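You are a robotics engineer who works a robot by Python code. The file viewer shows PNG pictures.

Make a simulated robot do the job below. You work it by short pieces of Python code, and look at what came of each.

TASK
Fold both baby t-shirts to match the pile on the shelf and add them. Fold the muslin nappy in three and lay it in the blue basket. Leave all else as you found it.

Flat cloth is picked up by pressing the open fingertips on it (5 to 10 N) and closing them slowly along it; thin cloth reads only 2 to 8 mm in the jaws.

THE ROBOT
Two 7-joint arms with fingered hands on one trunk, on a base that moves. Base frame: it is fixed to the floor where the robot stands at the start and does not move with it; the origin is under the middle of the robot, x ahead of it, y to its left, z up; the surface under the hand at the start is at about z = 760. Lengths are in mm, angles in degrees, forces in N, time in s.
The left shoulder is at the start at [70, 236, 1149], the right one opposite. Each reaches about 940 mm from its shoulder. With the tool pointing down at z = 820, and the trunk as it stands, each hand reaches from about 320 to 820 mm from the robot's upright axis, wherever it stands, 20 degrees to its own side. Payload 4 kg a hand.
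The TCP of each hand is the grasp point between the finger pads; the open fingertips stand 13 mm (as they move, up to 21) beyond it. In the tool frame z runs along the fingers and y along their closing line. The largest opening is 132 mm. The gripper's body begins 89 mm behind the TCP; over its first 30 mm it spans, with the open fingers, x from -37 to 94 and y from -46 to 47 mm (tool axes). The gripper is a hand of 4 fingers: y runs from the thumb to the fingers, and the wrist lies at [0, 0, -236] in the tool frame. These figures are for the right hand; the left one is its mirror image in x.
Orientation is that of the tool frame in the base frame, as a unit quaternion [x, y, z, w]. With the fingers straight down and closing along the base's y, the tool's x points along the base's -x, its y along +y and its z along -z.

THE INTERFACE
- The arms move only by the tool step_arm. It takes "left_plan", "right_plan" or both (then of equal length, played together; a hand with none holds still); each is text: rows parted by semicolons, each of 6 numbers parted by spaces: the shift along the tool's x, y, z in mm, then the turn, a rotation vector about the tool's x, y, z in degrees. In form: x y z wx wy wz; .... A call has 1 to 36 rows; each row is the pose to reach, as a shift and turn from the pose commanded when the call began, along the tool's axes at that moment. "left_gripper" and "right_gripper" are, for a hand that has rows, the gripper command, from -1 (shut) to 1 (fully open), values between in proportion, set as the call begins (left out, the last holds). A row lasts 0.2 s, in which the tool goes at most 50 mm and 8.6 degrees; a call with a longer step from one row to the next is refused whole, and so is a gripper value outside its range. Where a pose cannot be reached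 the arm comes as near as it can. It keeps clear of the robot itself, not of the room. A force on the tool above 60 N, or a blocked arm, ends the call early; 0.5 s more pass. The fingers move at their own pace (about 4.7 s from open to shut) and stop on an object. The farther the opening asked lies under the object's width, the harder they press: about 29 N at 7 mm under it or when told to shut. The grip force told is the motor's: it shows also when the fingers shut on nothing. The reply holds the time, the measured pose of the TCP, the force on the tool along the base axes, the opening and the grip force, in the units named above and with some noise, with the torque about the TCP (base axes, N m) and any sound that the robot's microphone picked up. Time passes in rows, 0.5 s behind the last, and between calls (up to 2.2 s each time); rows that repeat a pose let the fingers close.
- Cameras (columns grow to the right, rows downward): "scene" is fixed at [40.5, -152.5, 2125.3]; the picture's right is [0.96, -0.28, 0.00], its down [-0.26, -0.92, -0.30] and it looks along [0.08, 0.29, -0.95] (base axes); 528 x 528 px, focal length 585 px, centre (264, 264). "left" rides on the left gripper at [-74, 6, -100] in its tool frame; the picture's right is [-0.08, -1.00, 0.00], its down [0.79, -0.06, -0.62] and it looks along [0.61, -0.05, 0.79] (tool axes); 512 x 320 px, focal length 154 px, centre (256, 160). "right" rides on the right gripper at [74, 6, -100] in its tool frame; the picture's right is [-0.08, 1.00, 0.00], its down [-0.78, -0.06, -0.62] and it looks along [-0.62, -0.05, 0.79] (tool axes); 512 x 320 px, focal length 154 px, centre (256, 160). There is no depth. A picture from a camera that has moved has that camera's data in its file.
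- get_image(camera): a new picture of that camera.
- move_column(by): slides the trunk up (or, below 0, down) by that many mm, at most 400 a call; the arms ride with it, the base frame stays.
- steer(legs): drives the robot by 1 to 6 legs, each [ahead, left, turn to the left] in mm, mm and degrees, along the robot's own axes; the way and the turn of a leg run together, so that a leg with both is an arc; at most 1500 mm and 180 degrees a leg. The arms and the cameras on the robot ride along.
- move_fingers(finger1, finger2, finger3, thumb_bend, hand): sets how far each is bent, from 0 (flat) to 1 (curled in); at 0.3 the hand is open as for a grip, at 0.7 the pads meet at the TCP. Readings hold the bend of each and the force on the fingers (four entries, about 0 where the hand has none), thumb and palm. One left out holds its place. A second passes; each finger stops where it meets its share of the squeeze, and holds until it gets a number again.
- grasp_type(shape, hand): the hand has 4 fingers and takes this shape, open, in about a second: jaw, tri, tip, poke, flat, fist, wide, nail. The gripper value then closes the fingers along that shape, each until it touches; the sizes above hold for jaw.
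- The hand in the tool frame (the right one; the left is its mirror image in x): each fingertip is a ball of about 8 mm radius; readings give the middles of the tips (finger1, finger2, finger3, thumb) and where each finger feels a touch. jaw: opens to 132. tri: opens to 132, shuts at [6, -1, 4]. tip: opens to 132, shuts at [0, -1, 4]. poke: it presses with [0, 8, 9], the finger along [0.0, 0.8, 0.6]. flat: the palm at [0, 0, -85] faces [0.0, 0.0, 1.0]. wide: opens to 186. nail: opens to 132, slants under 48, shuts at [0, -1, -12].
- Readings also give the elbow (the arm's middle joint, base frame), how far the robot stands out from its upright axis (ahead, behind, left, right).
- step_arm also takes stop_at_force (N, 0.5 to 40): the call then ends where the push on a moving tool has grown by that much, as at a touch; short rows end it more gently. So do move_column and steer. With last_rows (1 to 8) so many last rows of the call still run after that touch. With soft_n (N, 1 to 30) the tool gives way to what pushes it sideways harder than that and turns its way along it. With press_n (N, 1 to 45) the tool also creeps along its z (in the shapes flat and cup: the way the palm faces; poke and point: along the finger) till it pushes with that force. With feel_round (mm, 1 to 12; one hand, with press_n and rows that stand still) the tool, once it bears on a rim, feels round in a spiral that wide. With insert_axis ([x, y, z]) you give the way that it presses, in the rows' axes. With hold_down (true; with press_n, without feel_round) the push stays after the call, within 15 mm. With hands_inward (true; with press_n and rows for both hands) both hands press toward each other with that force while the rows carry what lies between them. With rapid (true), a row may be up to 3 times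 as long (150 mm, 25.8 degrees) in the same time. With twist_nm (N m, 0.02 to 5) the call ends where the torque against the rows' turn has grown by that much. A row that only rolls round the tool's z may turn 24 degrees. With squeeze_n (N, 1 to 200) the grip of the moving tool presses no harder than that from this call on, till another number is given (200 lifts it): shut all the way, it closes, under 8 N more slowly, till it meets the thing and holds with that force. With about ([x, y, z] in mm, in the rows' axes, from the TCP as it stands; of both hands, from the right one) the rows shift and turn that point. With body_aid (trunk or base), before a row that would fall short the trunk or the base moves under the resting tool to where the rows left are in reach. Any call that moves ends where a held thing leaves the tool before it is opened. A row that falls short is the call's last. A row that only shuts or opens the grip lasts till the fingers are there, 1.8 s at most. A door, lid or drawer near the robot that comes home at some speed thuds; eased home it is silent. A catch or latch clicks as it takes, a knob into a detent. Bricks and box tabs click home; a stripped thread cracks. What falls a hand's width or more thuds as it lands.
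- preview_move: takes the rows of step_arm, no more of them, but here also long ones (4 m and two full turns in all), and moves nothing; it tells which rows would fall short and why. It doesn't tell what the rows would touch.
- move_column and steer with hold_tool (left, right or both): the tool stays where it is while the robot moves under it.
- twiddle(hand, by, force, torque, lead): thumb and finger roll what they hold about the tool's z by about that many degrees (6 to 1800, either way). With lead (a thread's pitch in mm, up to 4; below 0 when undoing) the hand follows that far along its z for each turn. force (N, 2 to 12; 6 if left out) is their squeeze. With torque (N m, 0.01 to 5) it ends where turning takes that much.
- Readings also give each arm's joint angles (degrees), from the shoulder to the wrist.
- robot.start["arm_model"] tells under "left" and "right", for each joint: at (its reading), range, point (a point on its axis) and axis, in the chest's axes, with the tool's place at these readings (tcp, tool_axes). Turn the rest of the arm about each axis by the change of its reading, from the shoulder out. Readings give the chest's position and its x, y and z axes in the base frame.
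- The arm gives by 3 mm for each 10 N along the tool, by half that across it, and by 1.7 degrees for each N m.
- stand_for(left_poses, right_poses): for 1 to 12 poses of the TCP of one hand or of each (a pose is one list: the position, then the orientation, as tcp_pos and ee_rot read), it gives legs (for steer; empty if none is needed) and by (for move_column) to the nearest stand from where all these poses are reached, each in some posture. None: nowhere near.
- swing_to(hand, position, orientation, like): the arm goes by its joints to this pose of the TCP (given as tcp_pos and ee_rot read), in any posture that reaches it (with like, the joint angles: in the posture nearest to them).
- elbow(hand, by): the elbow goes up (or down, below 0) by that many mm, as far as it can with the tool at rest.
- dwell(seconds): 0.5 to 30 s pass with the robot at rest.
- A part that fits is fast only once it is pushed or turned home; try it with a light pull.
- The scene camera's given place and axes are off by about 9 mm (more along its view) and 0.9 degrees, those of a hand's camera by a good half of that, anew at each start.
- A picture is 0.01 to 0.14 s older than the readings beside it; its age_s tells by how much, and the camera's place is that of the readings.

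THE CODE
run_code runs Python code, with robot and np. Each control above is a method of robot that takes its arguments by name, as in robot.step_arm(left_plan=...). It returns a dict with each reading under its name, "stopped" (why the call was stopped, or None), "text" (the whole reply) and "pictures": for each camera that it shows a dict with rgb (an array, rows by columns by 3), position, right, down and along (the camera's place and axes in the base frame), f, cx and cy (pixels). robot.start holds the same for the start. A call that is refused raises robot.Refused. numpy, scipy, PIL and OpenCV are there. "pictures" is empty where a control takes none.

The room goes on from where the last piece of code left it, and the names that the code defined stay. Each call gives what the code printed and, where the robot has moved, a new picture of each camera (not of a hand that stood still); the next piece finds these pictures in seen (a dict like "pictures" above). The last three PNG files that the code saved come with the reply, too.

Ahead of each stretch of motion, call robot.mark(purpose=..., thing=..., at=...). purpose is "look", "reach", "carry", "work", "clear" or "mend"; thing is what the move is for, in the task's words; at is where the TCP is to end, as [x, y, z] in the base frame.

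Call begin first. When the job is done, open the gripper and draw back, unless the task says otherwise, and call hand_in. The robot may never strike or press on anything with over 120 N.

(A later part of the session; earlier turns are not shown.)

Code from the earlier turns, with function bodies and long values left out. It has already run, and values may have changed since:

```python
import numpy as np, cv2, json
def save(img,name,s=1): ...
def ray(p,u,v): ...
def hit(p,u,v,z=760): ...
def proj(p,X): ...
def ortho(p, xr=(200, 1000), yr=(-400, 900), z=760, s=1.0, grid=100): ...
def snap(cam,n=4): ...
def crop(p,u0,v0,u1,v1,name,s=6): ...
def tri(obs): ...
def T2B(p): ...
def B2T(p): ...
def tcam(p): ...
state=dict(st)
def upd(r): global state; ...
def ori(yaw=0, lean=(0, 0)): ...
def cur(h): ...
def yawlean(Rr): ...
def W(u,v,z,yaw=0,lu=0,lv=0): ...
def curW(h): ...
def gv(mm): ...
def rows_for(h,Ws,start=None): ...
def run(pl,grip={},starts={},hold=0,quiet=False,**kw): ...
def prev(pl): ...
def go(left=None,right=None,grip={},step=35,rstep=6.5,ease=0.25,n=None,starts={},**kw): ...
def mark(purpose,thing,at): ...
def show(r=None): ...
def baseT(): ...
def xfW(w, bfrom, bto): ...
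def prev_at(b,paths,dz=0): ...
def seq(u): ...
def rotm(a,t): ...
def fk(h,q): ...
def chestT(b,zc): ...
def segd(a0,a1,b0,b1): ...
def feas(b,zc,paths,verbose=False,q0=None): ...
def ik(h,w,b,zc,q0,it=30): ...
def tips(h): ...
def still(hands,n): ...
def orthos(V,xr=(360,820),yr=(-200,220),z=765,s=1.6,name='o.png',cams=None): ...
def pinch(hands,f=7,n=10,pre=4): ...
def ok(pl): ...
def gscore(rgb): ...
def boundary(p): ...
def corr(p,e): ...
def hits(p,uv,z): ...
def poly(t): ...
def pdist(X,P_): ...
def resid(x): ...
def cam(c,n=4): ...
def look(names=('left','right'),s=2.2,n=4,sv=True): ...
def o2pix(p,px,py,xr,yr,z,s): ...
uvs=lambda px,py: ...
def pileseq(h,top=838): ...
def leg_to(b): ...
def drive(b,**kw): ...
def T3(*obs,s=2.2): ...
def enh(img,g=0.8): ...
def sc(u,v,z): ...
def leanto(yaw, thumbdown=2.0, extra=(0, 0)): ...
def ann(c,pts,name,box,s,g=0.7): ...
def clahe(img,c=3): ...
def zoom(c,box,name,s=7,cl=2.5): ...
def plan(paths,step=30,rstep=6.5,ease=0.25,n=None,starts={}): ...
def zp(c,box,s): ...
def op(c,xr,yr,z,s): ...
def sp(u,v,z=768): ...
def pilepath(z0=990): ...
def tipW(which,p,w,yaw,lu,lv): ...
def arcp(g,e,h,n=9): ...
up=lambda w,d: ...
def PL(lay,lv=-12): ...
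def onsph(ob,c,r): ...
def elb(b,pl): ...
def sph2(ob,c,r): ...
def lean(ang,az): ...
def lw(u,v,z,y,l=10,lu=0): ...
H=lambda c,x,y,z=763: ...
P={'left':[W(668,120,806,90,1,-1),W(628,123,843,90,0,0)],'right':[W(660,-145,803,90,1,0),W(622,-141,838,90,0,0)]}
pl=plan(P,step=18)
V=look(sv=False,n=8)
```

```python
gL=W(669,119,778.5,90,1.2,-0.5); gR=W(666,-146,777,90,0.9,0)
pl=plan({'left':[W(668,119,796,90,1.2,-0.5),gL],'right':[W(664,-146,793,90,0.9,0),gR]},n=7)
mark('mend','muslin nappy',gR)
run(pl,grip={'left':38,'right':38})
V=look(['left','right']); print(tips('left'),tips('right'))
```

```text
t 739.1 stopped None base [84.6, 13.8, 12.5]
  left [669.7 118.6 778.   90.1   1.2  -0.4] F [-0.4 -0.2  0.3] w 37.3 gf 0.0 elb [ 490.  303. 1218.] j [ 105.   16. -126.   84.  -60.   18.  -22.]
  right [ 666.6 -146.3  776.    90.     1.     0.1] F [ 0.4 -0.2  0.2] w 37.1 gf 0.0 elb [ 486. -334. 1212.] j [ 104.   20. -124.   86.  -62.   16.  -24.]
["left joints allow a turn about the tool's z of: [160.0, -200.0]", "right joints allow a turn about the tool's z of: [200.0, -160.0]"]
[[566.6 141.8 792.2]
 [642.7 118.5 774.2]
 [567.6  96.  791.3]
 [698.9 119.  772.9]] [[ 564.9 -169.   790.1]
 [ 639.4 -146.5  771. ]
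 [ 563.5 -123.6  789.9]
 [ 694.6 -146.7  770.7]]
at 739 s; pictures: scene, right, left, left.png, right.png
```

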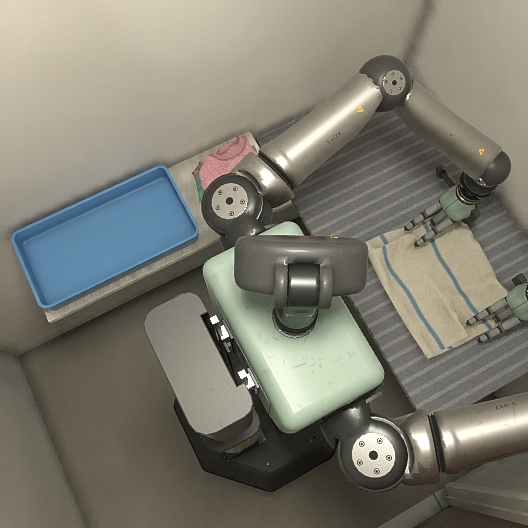

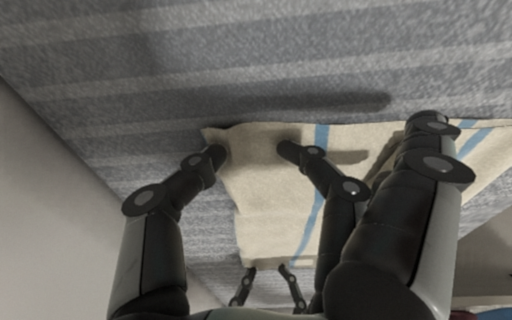

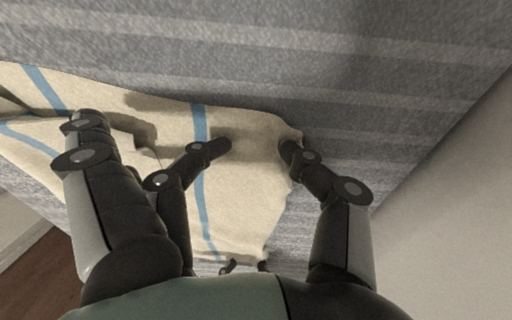

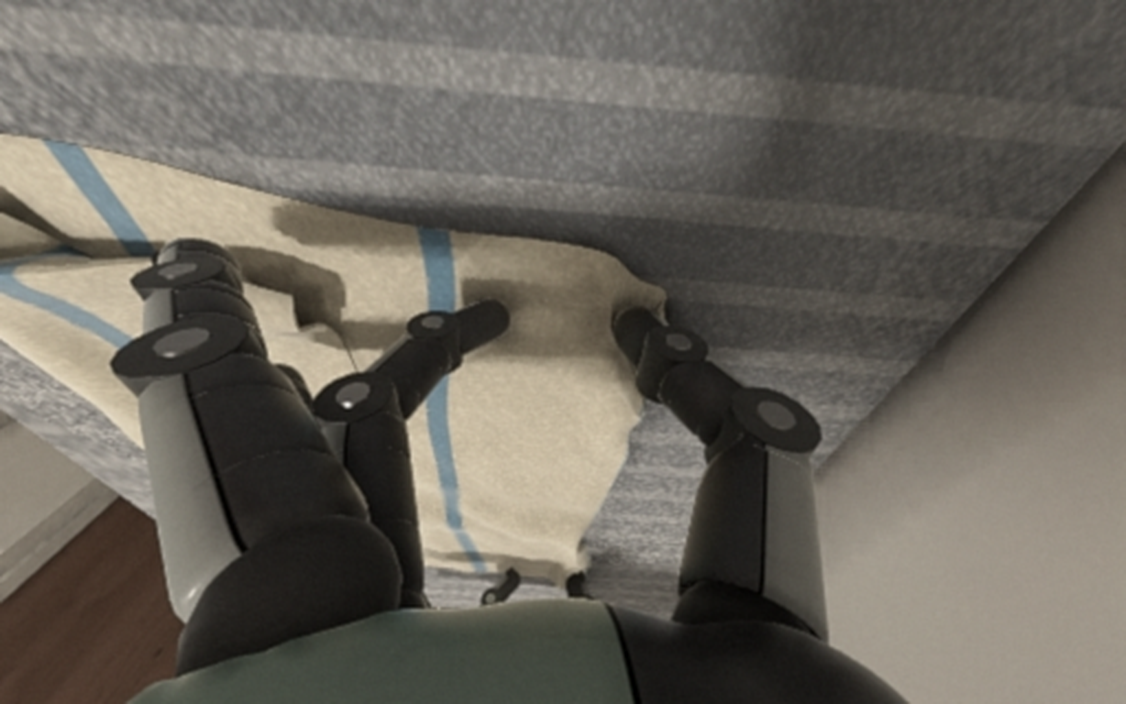

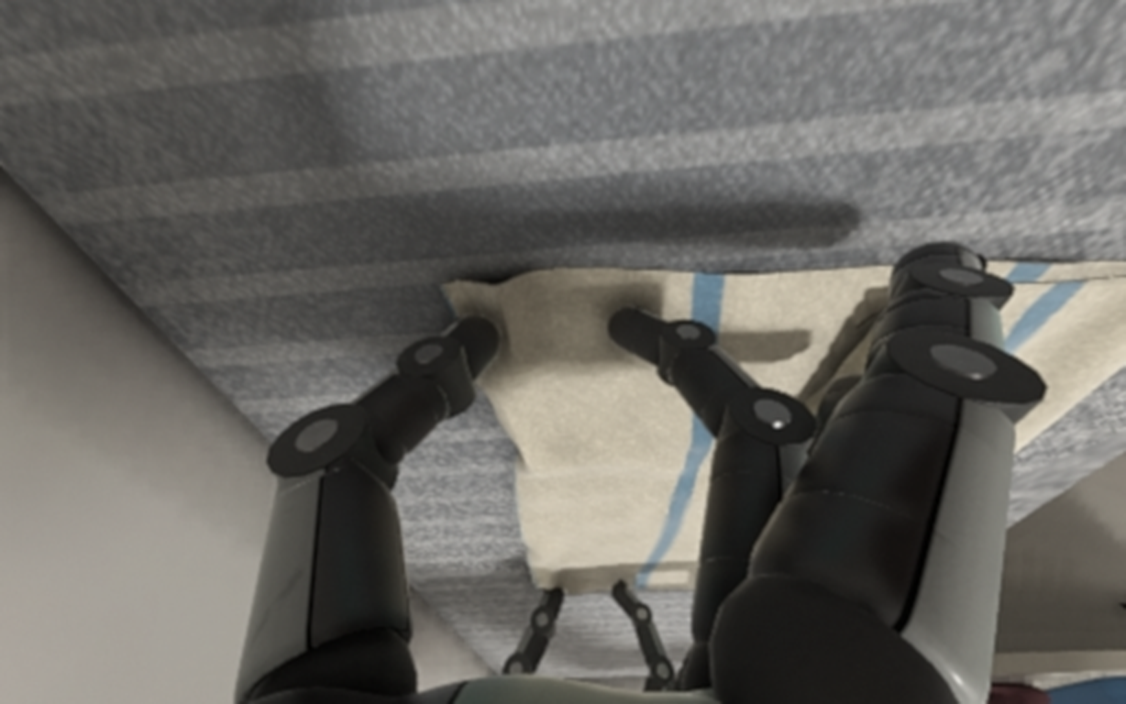

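```python
def pinch2(hands,f=6.5,sh=14,nm=6,n=10,pre=3):
    r=upd(robot.step_arm(**still(hands,pre),press_n=f))
    print('touch',[(h,curW(h)[:3],state[h+'_force'][2]) for h in hands])
    rows='; '.join('0 %.1f 0 0 0 0'%(sh*min(1,(i+1)/nm)) for i in range(n))
    r=upd(robot.step_arm(**{h+'_plan':rows for h in hands},press_n=f,**{h+'_gripper':-1 for h in hands})); show(r); return r
mark('mend','muslin nappy',W(652,-146,773))
pinch2(['left','right'])
V=look(sv=False); print(tips('left'),tips('right'))
zoom('left',(170,90,340,210),'l.png',6,2); zoom('right',(170,90,340,210),'r.png',6,2)
```

```text
touch [('left', array([669.9, 118.7, 776.3]), 6.7), ('right', array([ 666.7, -146.2,  774. ]), 5.4)]
t 742.4 stopped None base [84.6, 13.8, 12.5]
  left [656.1 119.3 775.   90.1   0.8  -0.4] F [0.8 0.  4.2] w 12.3 gf 29.1 elb [ 489.  312. 1218.] j [ 105.   17. -126.   87.  -60.   16.  -20.]
  right [ 652.5 -145.7  773.    90.     0.7    0. ] F [0.9 0.  3. ] w 11.4 gf 29.0 elb [ 484. -342. 1211.] j [ 104.   22. -124.   90.  -62.   14.  -23.]
["left joints allow a turn about the tool's z of: [160.0, -200.0]", "right joints allow a turn about the tool's z of: [200.0, -160.0]"]
[[565.9 141.7 778.1]
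 [665.6 119.2 777.2]
 [565.2  96.6 779.3]
 [680.7 119.9 773.3]] [[ 558.3 -168.9  779. ]
 [ 657.8 -146.2  772.5]
 [ 557.6 -122.5  780.6]
 [ 672.4 -145.9  771. ]]
at 743 s; pictures: scene, right, left, l.png, r.png
```

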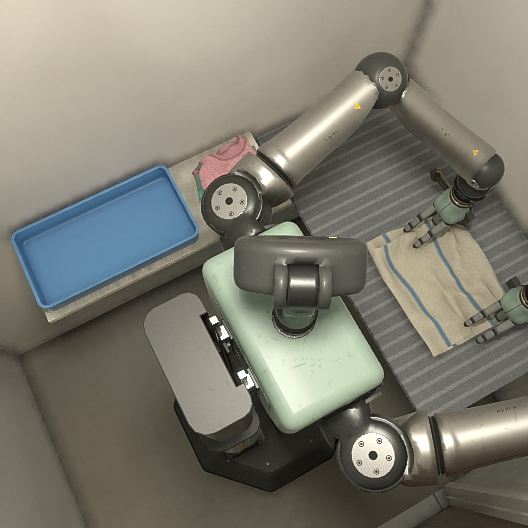

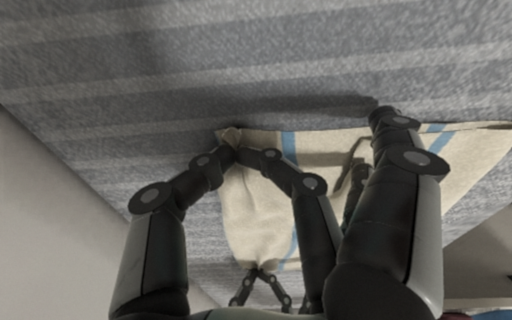

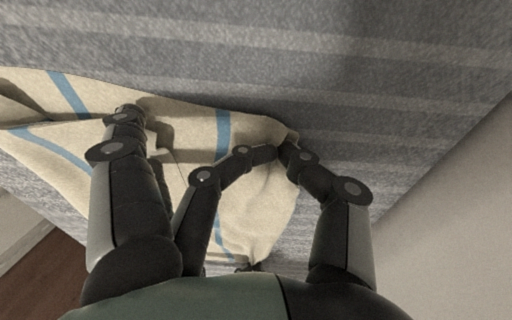

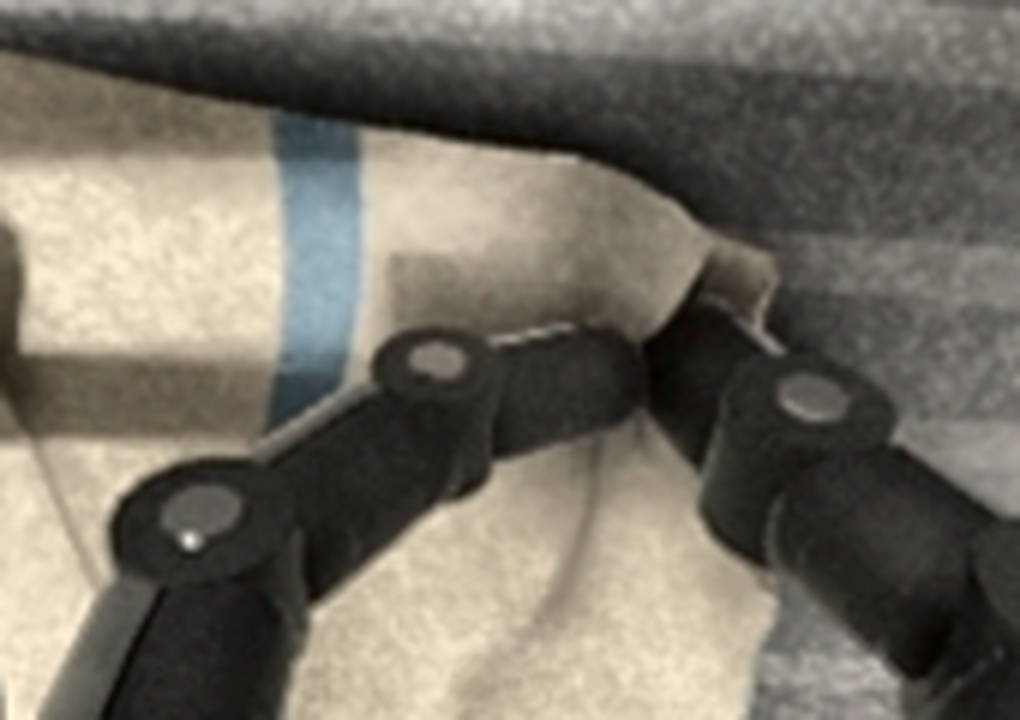

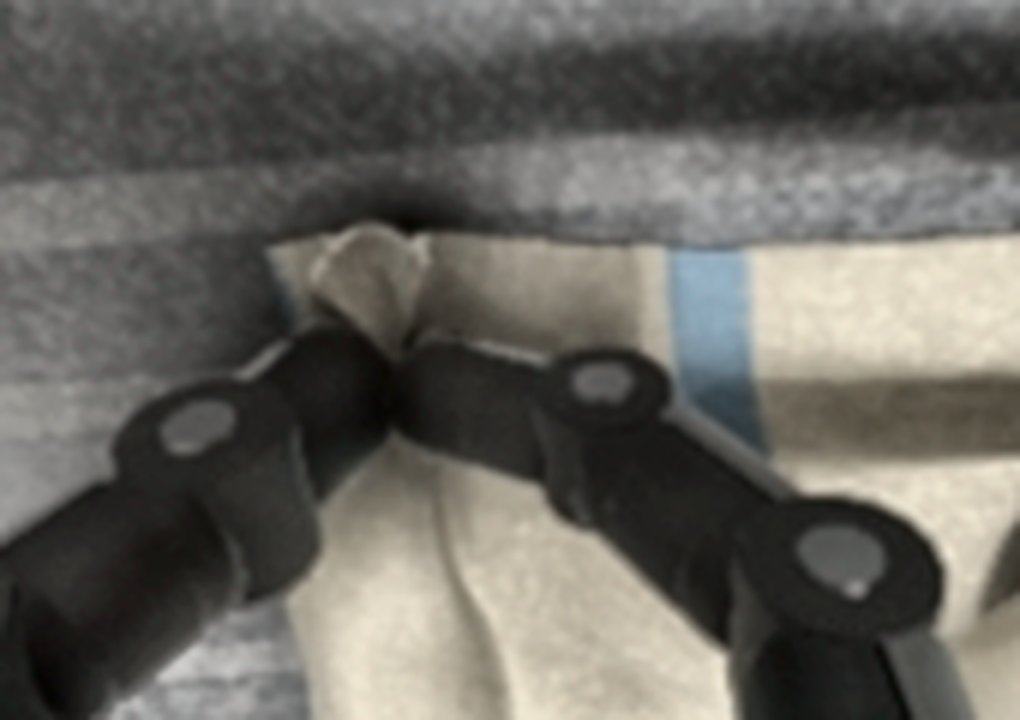

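```python
L=curW('left');Rr=curW('right')
P={'left':[L+[-4,0,26,0,0,0]],'right':[Rr+[-4,0,26,0,0,0]]}
pl=plan(P,n=5)
mark('work','muslin nappy',W(495,-135,792))
run(pl)
V=look(sv=False); print(tips('left'),tips('right'))
zoom('left',(170,90,340,210),'l.png',6,2); zoom('right',(170,90,340,210),'r.png',6,2)
```

```text
t 744.1 stopped None base [84.6, 13.7, 12.5]
  left [652.  118.9 798.7  90.1   1.2  -0.4] F [-0.5 -0.3  0.1] w 11.8 gf 29.5 elb [ 484.  318. 1232.] j [ 107.   18. -124.   89.  -62.   18.  -20.]
  right [ 648.8 -146.1  798.    89.9    0.9   -0. ] F [ 0.5 -0.2  0.1] w 10.9 gf 28.9 elb [ 478. -348. 1226.] j [ 107.   23. -123.   92.  -64.   15.  -22.]
["left joints allow a turn about the tool's z of: [160.0, -200.0]", "right joints allow a turn about the tool's z of: [200.0, -160.0]"]
[[573.9 140.7 795.8]
 [661.4 118.8 800.8]
 [564.6  95.7 800.7]
 [676.5 119.5 796.8]] [[ 571.6 -169.3  795.7]
 [ 654.6 -146.2  797.8]
 [ 571.7 -123.1  794.6]
 [ 669.5 -145.7  795.6]]
at 744 s; pictures: scene, right, left, l.png, r.png
```

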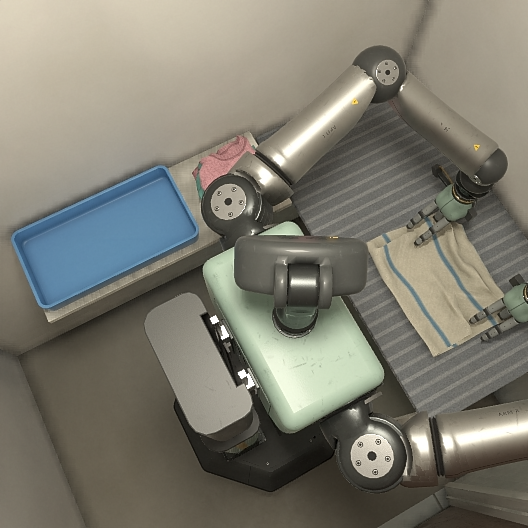

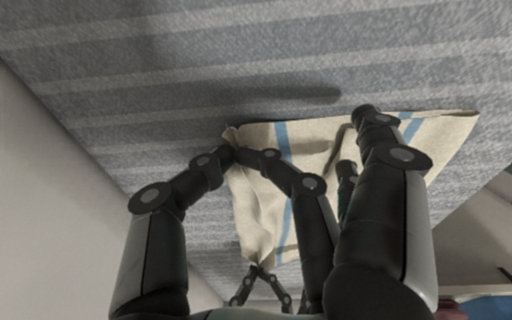

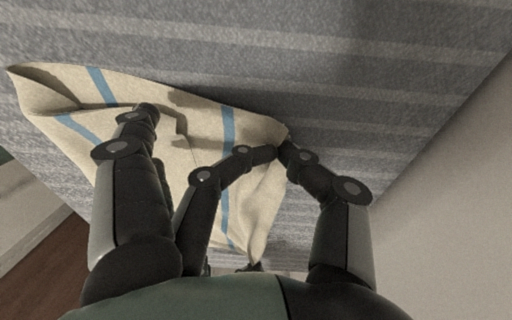

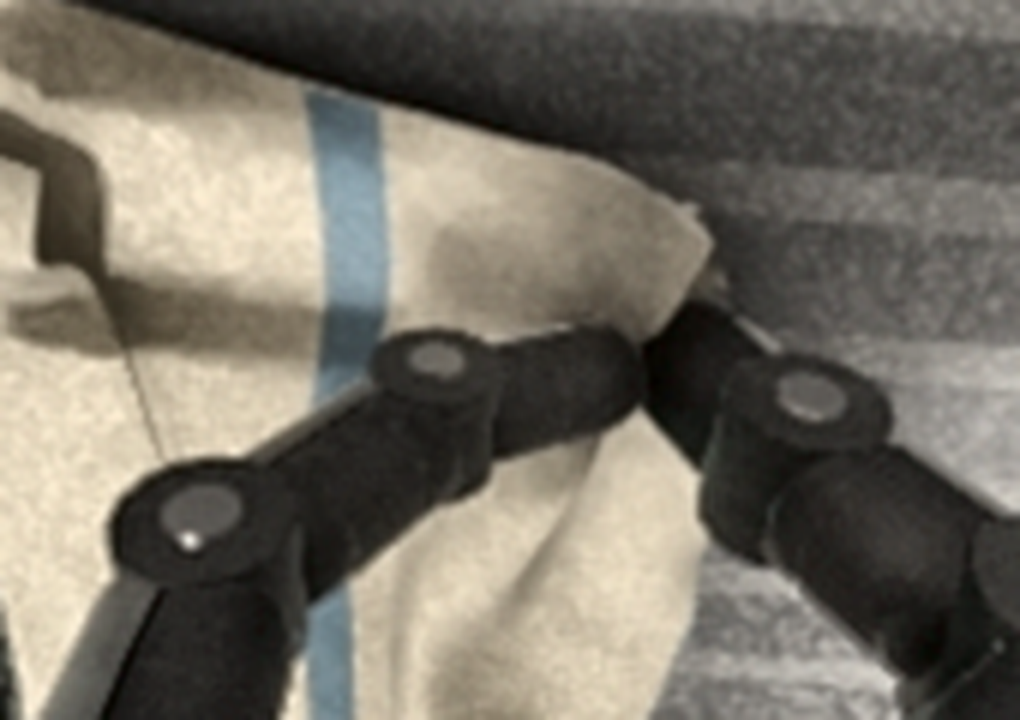

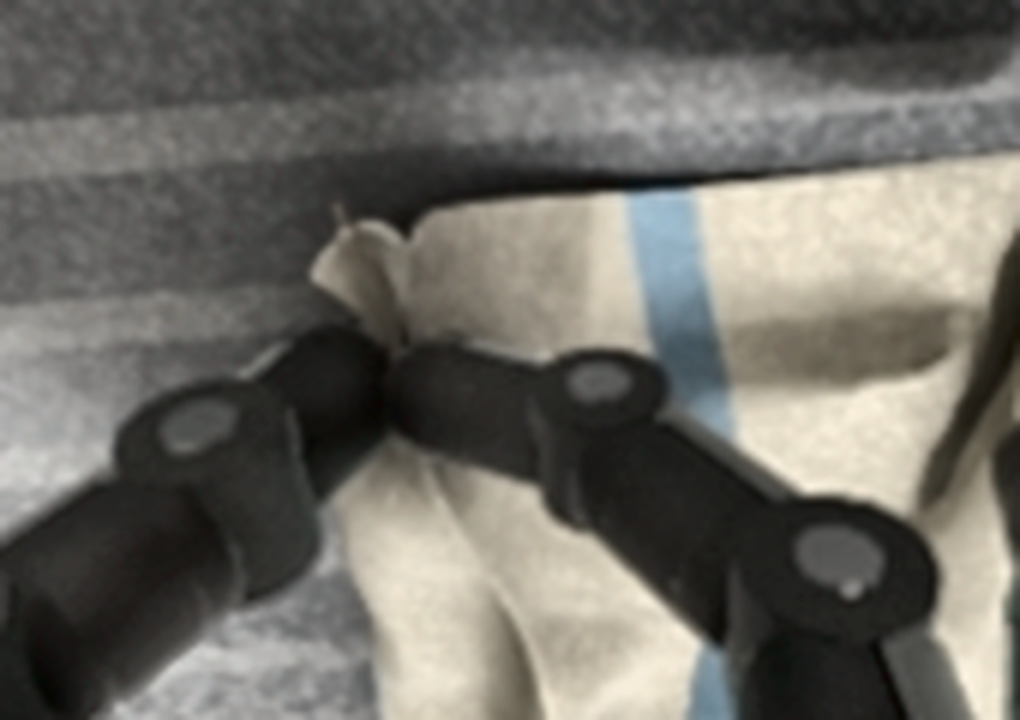

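```python
save(np.hstack([ortho(V[c],(400,720),(-200,200),766,1.6,50) for c in ('left','scene','right')]),'o.png')
fl=zp('left',(170,90,340,210),6); fr=zp('right',(170,90,340,210),6)
for z in (766,772,778): print(z,'stripe L',hit(*fl(345,105),z).round(),hit(*fl(350,340),z).round(),'R',hit(*fr(660,190),z).round(),hit(*fr(690,380),z).round())
```

```text
766 stripe L [624. 140. 766.] [623. 100. 766.] R [ 624. -155.  766.] [ 618. -120.  766.]
772 stripe L [625. 143. 772.] [624. 104. 772.] R [ 624. -158.  772.] [ 619. -125.  772.]
778 stripe L [626. 145. 778.] [625. 108. 778.] R [ 625. -161.  778.] [ 620. -129.  778.]
at 744 s; pictures: o.png
```

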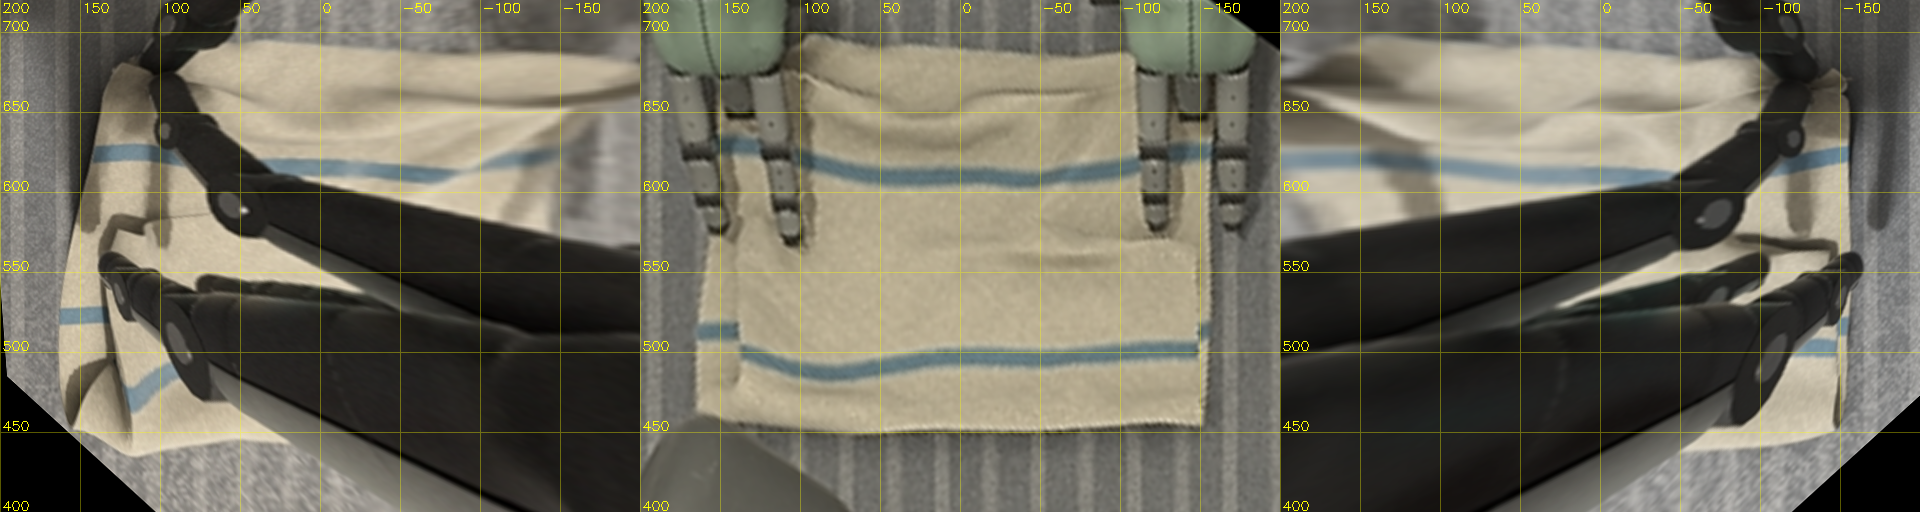

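```python
prof=[(626,828),(582,843),(538,832),(508,800)]
P={'left':[W(u+1,v,z,90,1,0) for (u,z),v in zip(prof,(120,123,127,130))],'right':[W(u+3,v,z-1,90,1,0) for (u,z),v in zip(prof,(-144,-141,-137,-134))]}
pl=plan(P,step=20)
if ok(pl):
    mark('work','muslin nappy',pl['right'][-1])
    run(pl)
    V=look(['left','right'])
    save(np.hstack([ortho(V[c],(400,720),(-200,200),770,1.6,50) for c in ('left','scene','right')]),'o.png')
```

```text
t 747.9 stopped None base [84.6, 13.7, 12.5]
  left [509.6 130.1 799.8  89.7   1.3  -0.3] F [-0.4 -0.5  0.4] w 11.8 gf 28.4 elb [ 460.  377. 1240.] j [ 110.   29. -121.  122.  -64.    5.   -1.]
  right [ 510.2 -134.4  799.5   90.     1.2   -0. ] F [ 1.  -0.3  0.2] w 10.9 gf 28.8 elb [ 460. -388. 1231.] j [ 108.   30. -119.  122.  -65.    4.   -2.]
["left joints allow a turn about the tool's z of: [170.0, -170.0]", "right joints allow a turn about the tool's z of: [170.0, -170.0]"]
at 748 s; pictures: scene, right, left, left.png, right.png, o.png
```

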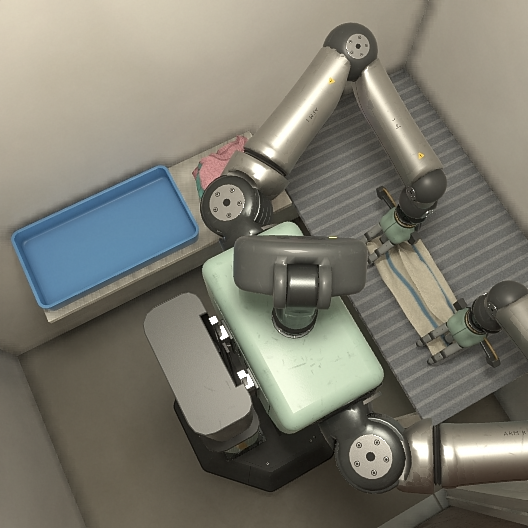

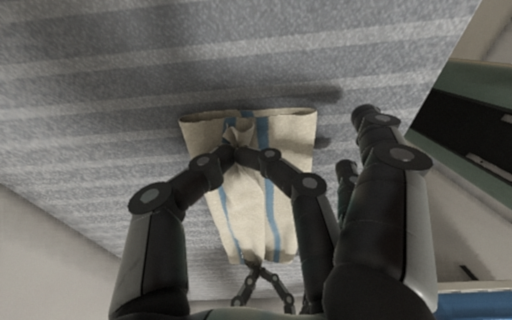

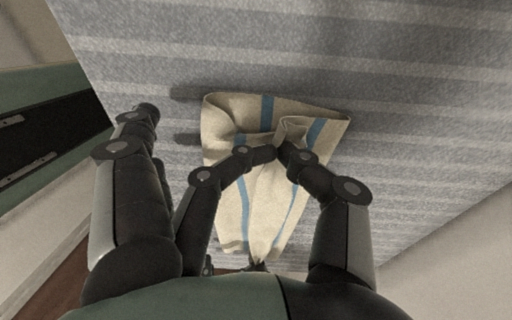

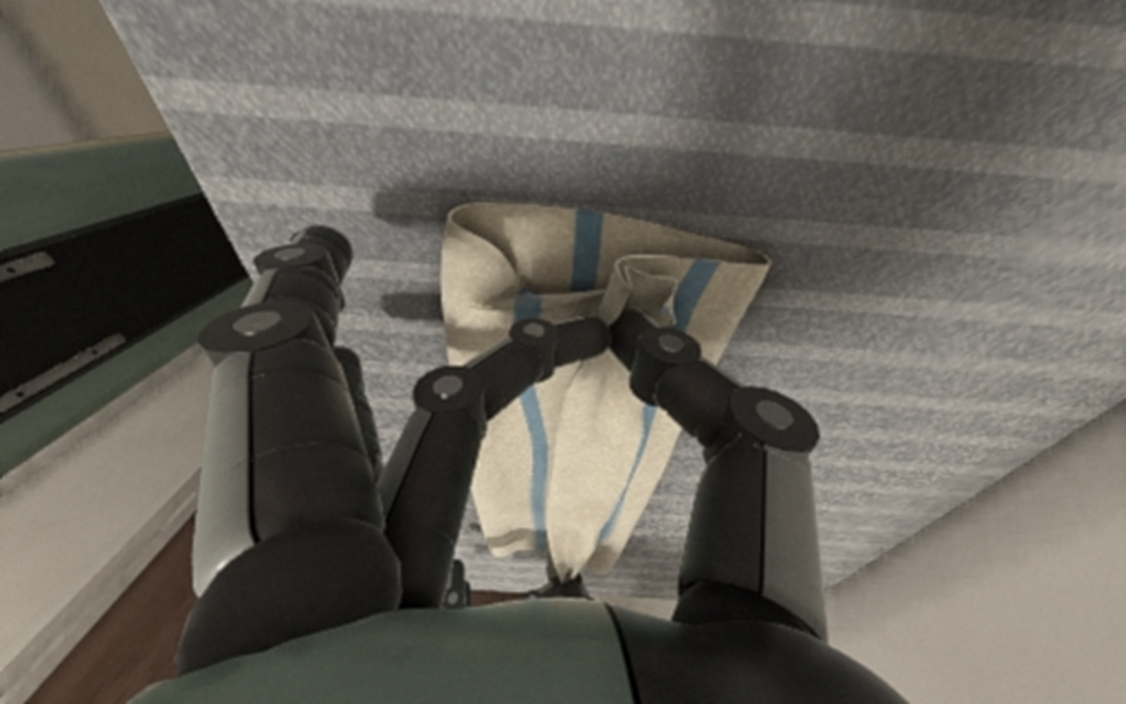

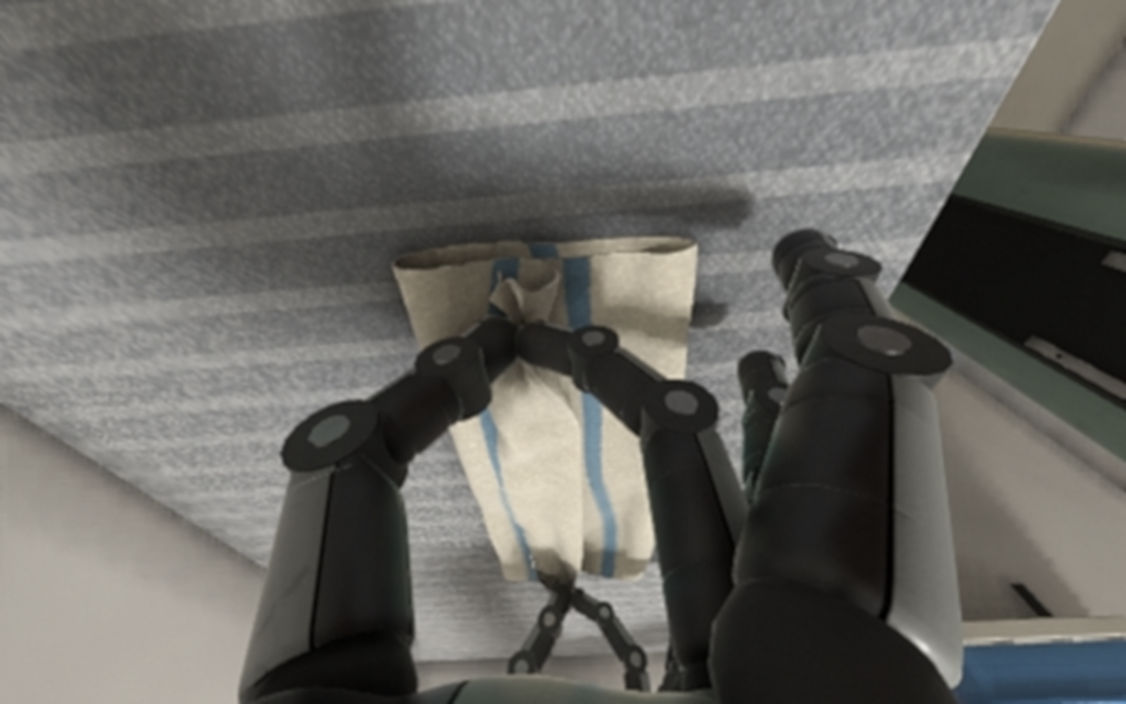

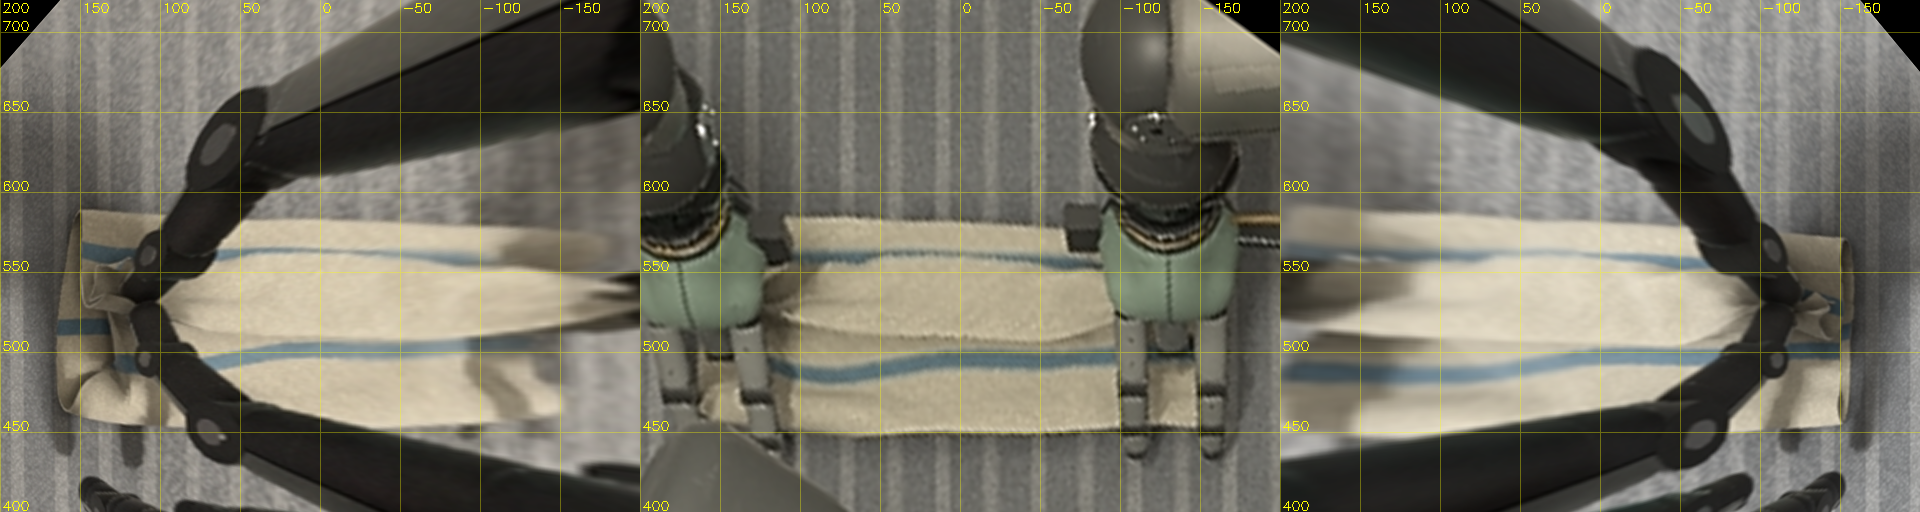

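```python
mark('work','muslin nappy',W(510,-134,788))
run(plan({'left':[W(506,130,790,90,1,0)],'right':[W(511,-134,788,90,1,0)]},n=2),quiet=True)
P={'left':[W(475,130,787,90,2,0),W(440,129,787,90,3,0),W(418,128,800,90,4,0),W(425,126,835,90,4,0)],
   'right':[W(478,-133,785,90,2,0),W(440,-132,785,90,3,0),W(418,-130,798,90,4,0),W(425,-128,835,90,4,0)]}
pl=plan(P,step=16)
pl={h:np.vstack([[curW(h)]*3,p]) for h,p in pl.items()}
if ok(pl):
    mark('clear','muslin nappy',pl['right'][-1])
    run(pl,grip={'left':26,'right':26})
    V=look(['left','right'])
    save(np.hstack([ortho(V[c],(400,640),(-200,200),770,1.6,50) for c in ('left','scene','right')]),'o.png')
```

```text
t 752.9 stopped None base [84.6, 13.7, 12.5]
  left [425.5 125.9 835.3  90.    3.9   0.1] F [-0.5 -0.8 -0.3] w 25.4 gf 0.0 elb [ 447.  387. 1264.] j [ 114.   30. -117.  137.  -64.    8.   12.]
  right [ 425.1 -128.4  834.7   90.3    4.    -0. ] F [ 0.6 -0.5  0.1] w 27.0 gf 0.0 elb [ 451. -392. 1252.] j [ 112.   31. -114.  137.  -67.    8.   12.]
["left joints allow a turn about the tool's z of: [180.0, -160.0]", "right joints allow a turn about the tool's z of: [160.0, -180.0]"]
at 753 s; pictures: scene, right, left, left.png, right.png, o.png
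```

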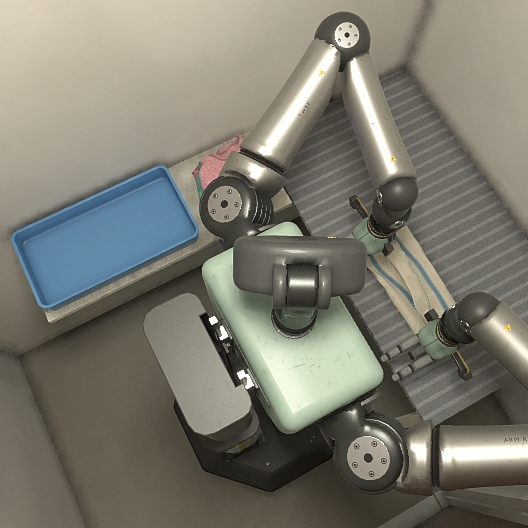

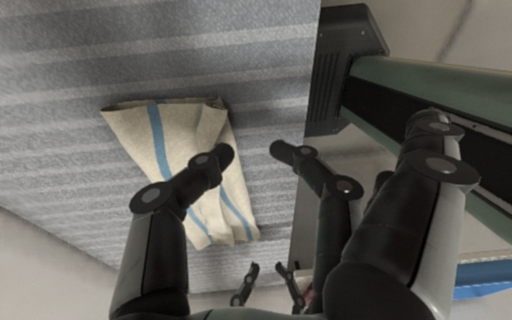

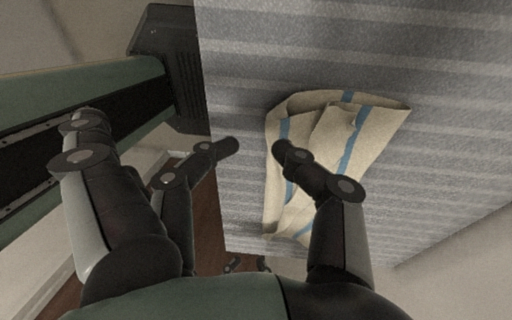

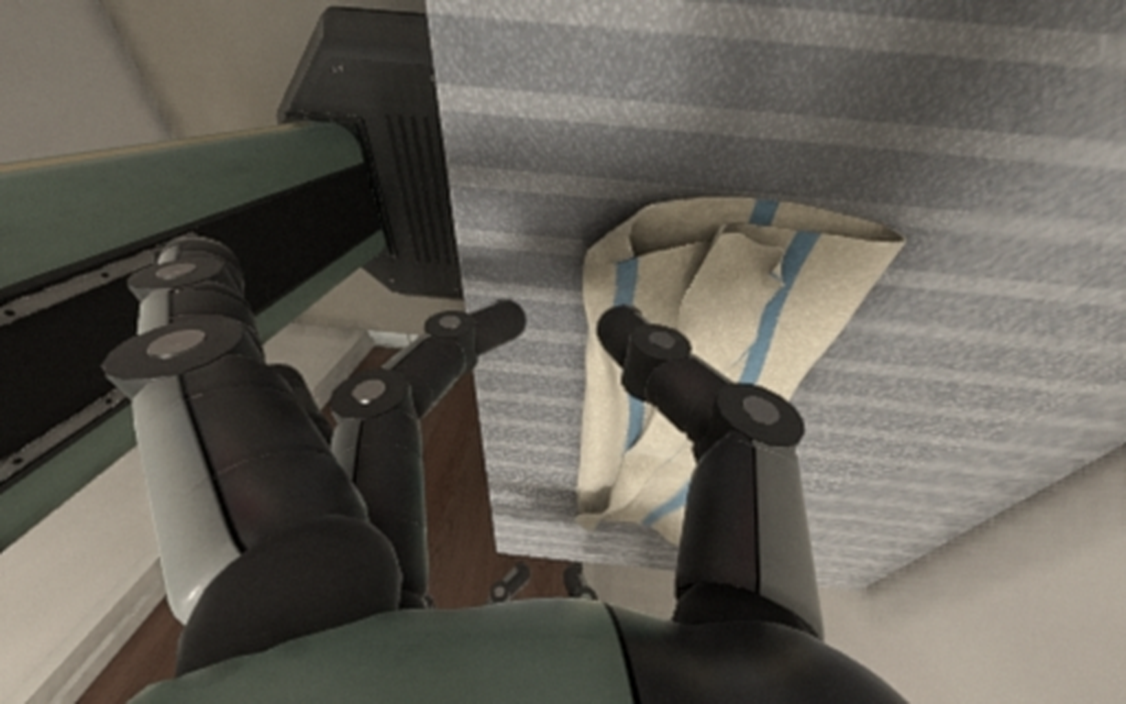

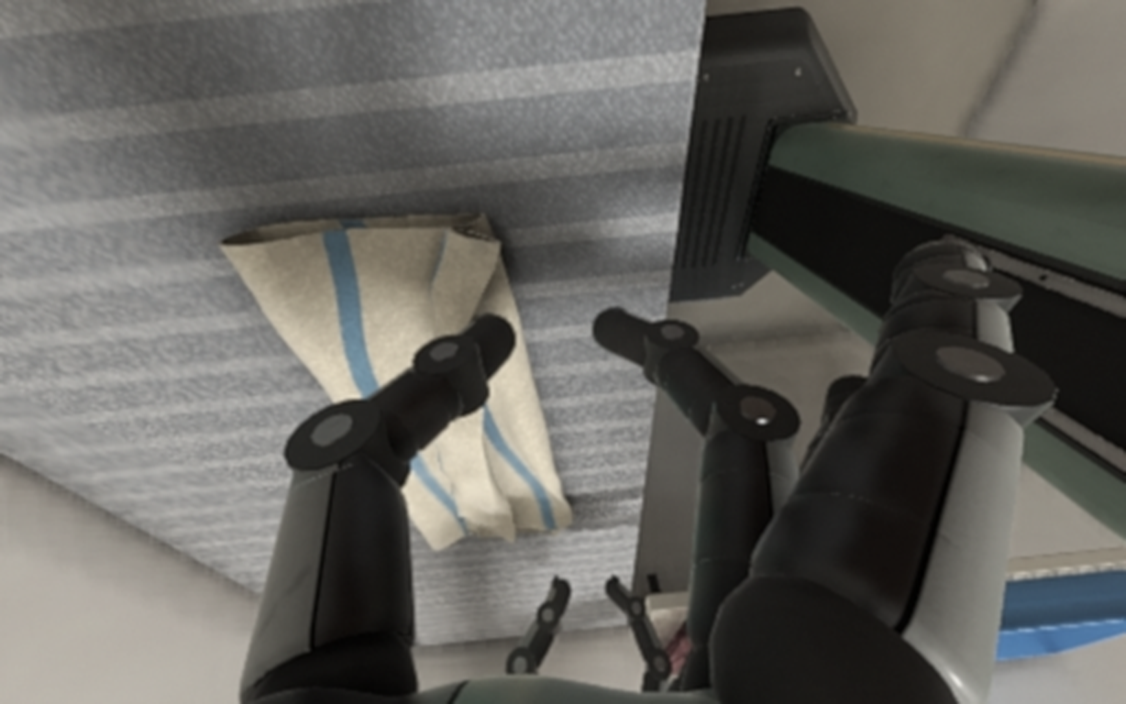

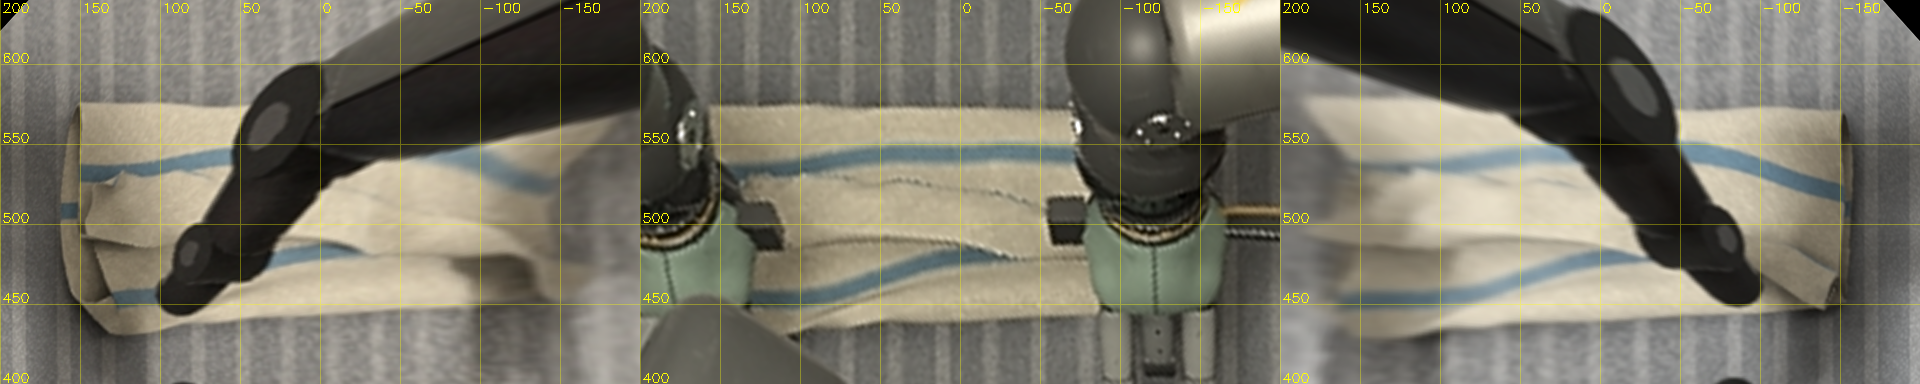

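```python
V=look(sv=False,n=10)
zoom('left',(255,75,425,200),'l.png',7,2.5)
zoom('right',(90,85,270,260),'r.png',6,2.5)
save(ortho(V['scene'],(410,600),(-180,180),772,3.5,25),'o.png')
fl=zp('left',(255,75,425,200),7)
H=lambda c,x,y,z=763: hit(V[c],x/2.2,y/2.2,z).round()
print('L nose',H('left',904,240,768),H('left',800,385,768),'hem',H('left',781,283,774),H('left',745,355,774),'s1',H('left',627,262,772),'s3',H('left',808,233,772))
print('R nose',H('right',222,243,768),H('right',325,395,768),'hem',H('right',447,230,774),H('right',432,300,774),'s3',H('right',335,232,772),H('right',352,330,772))
```

```text
L nose [576. 150. 768.] [576.  57. 768.] hem [528. 126. 774.] [529.  80. 774.] s1 [452. 128. 772.] s3 [530. 150. 772.]
R nose [ 571. -152.  768.] [575. -53. 768.] hem [ 468. -149.  774.] [ 486. -116.  774.] s3 [ 517. -153.  772.] [ 534. -102.  772.]
at 753 s; pictures: l.png, r.png, o.png
```

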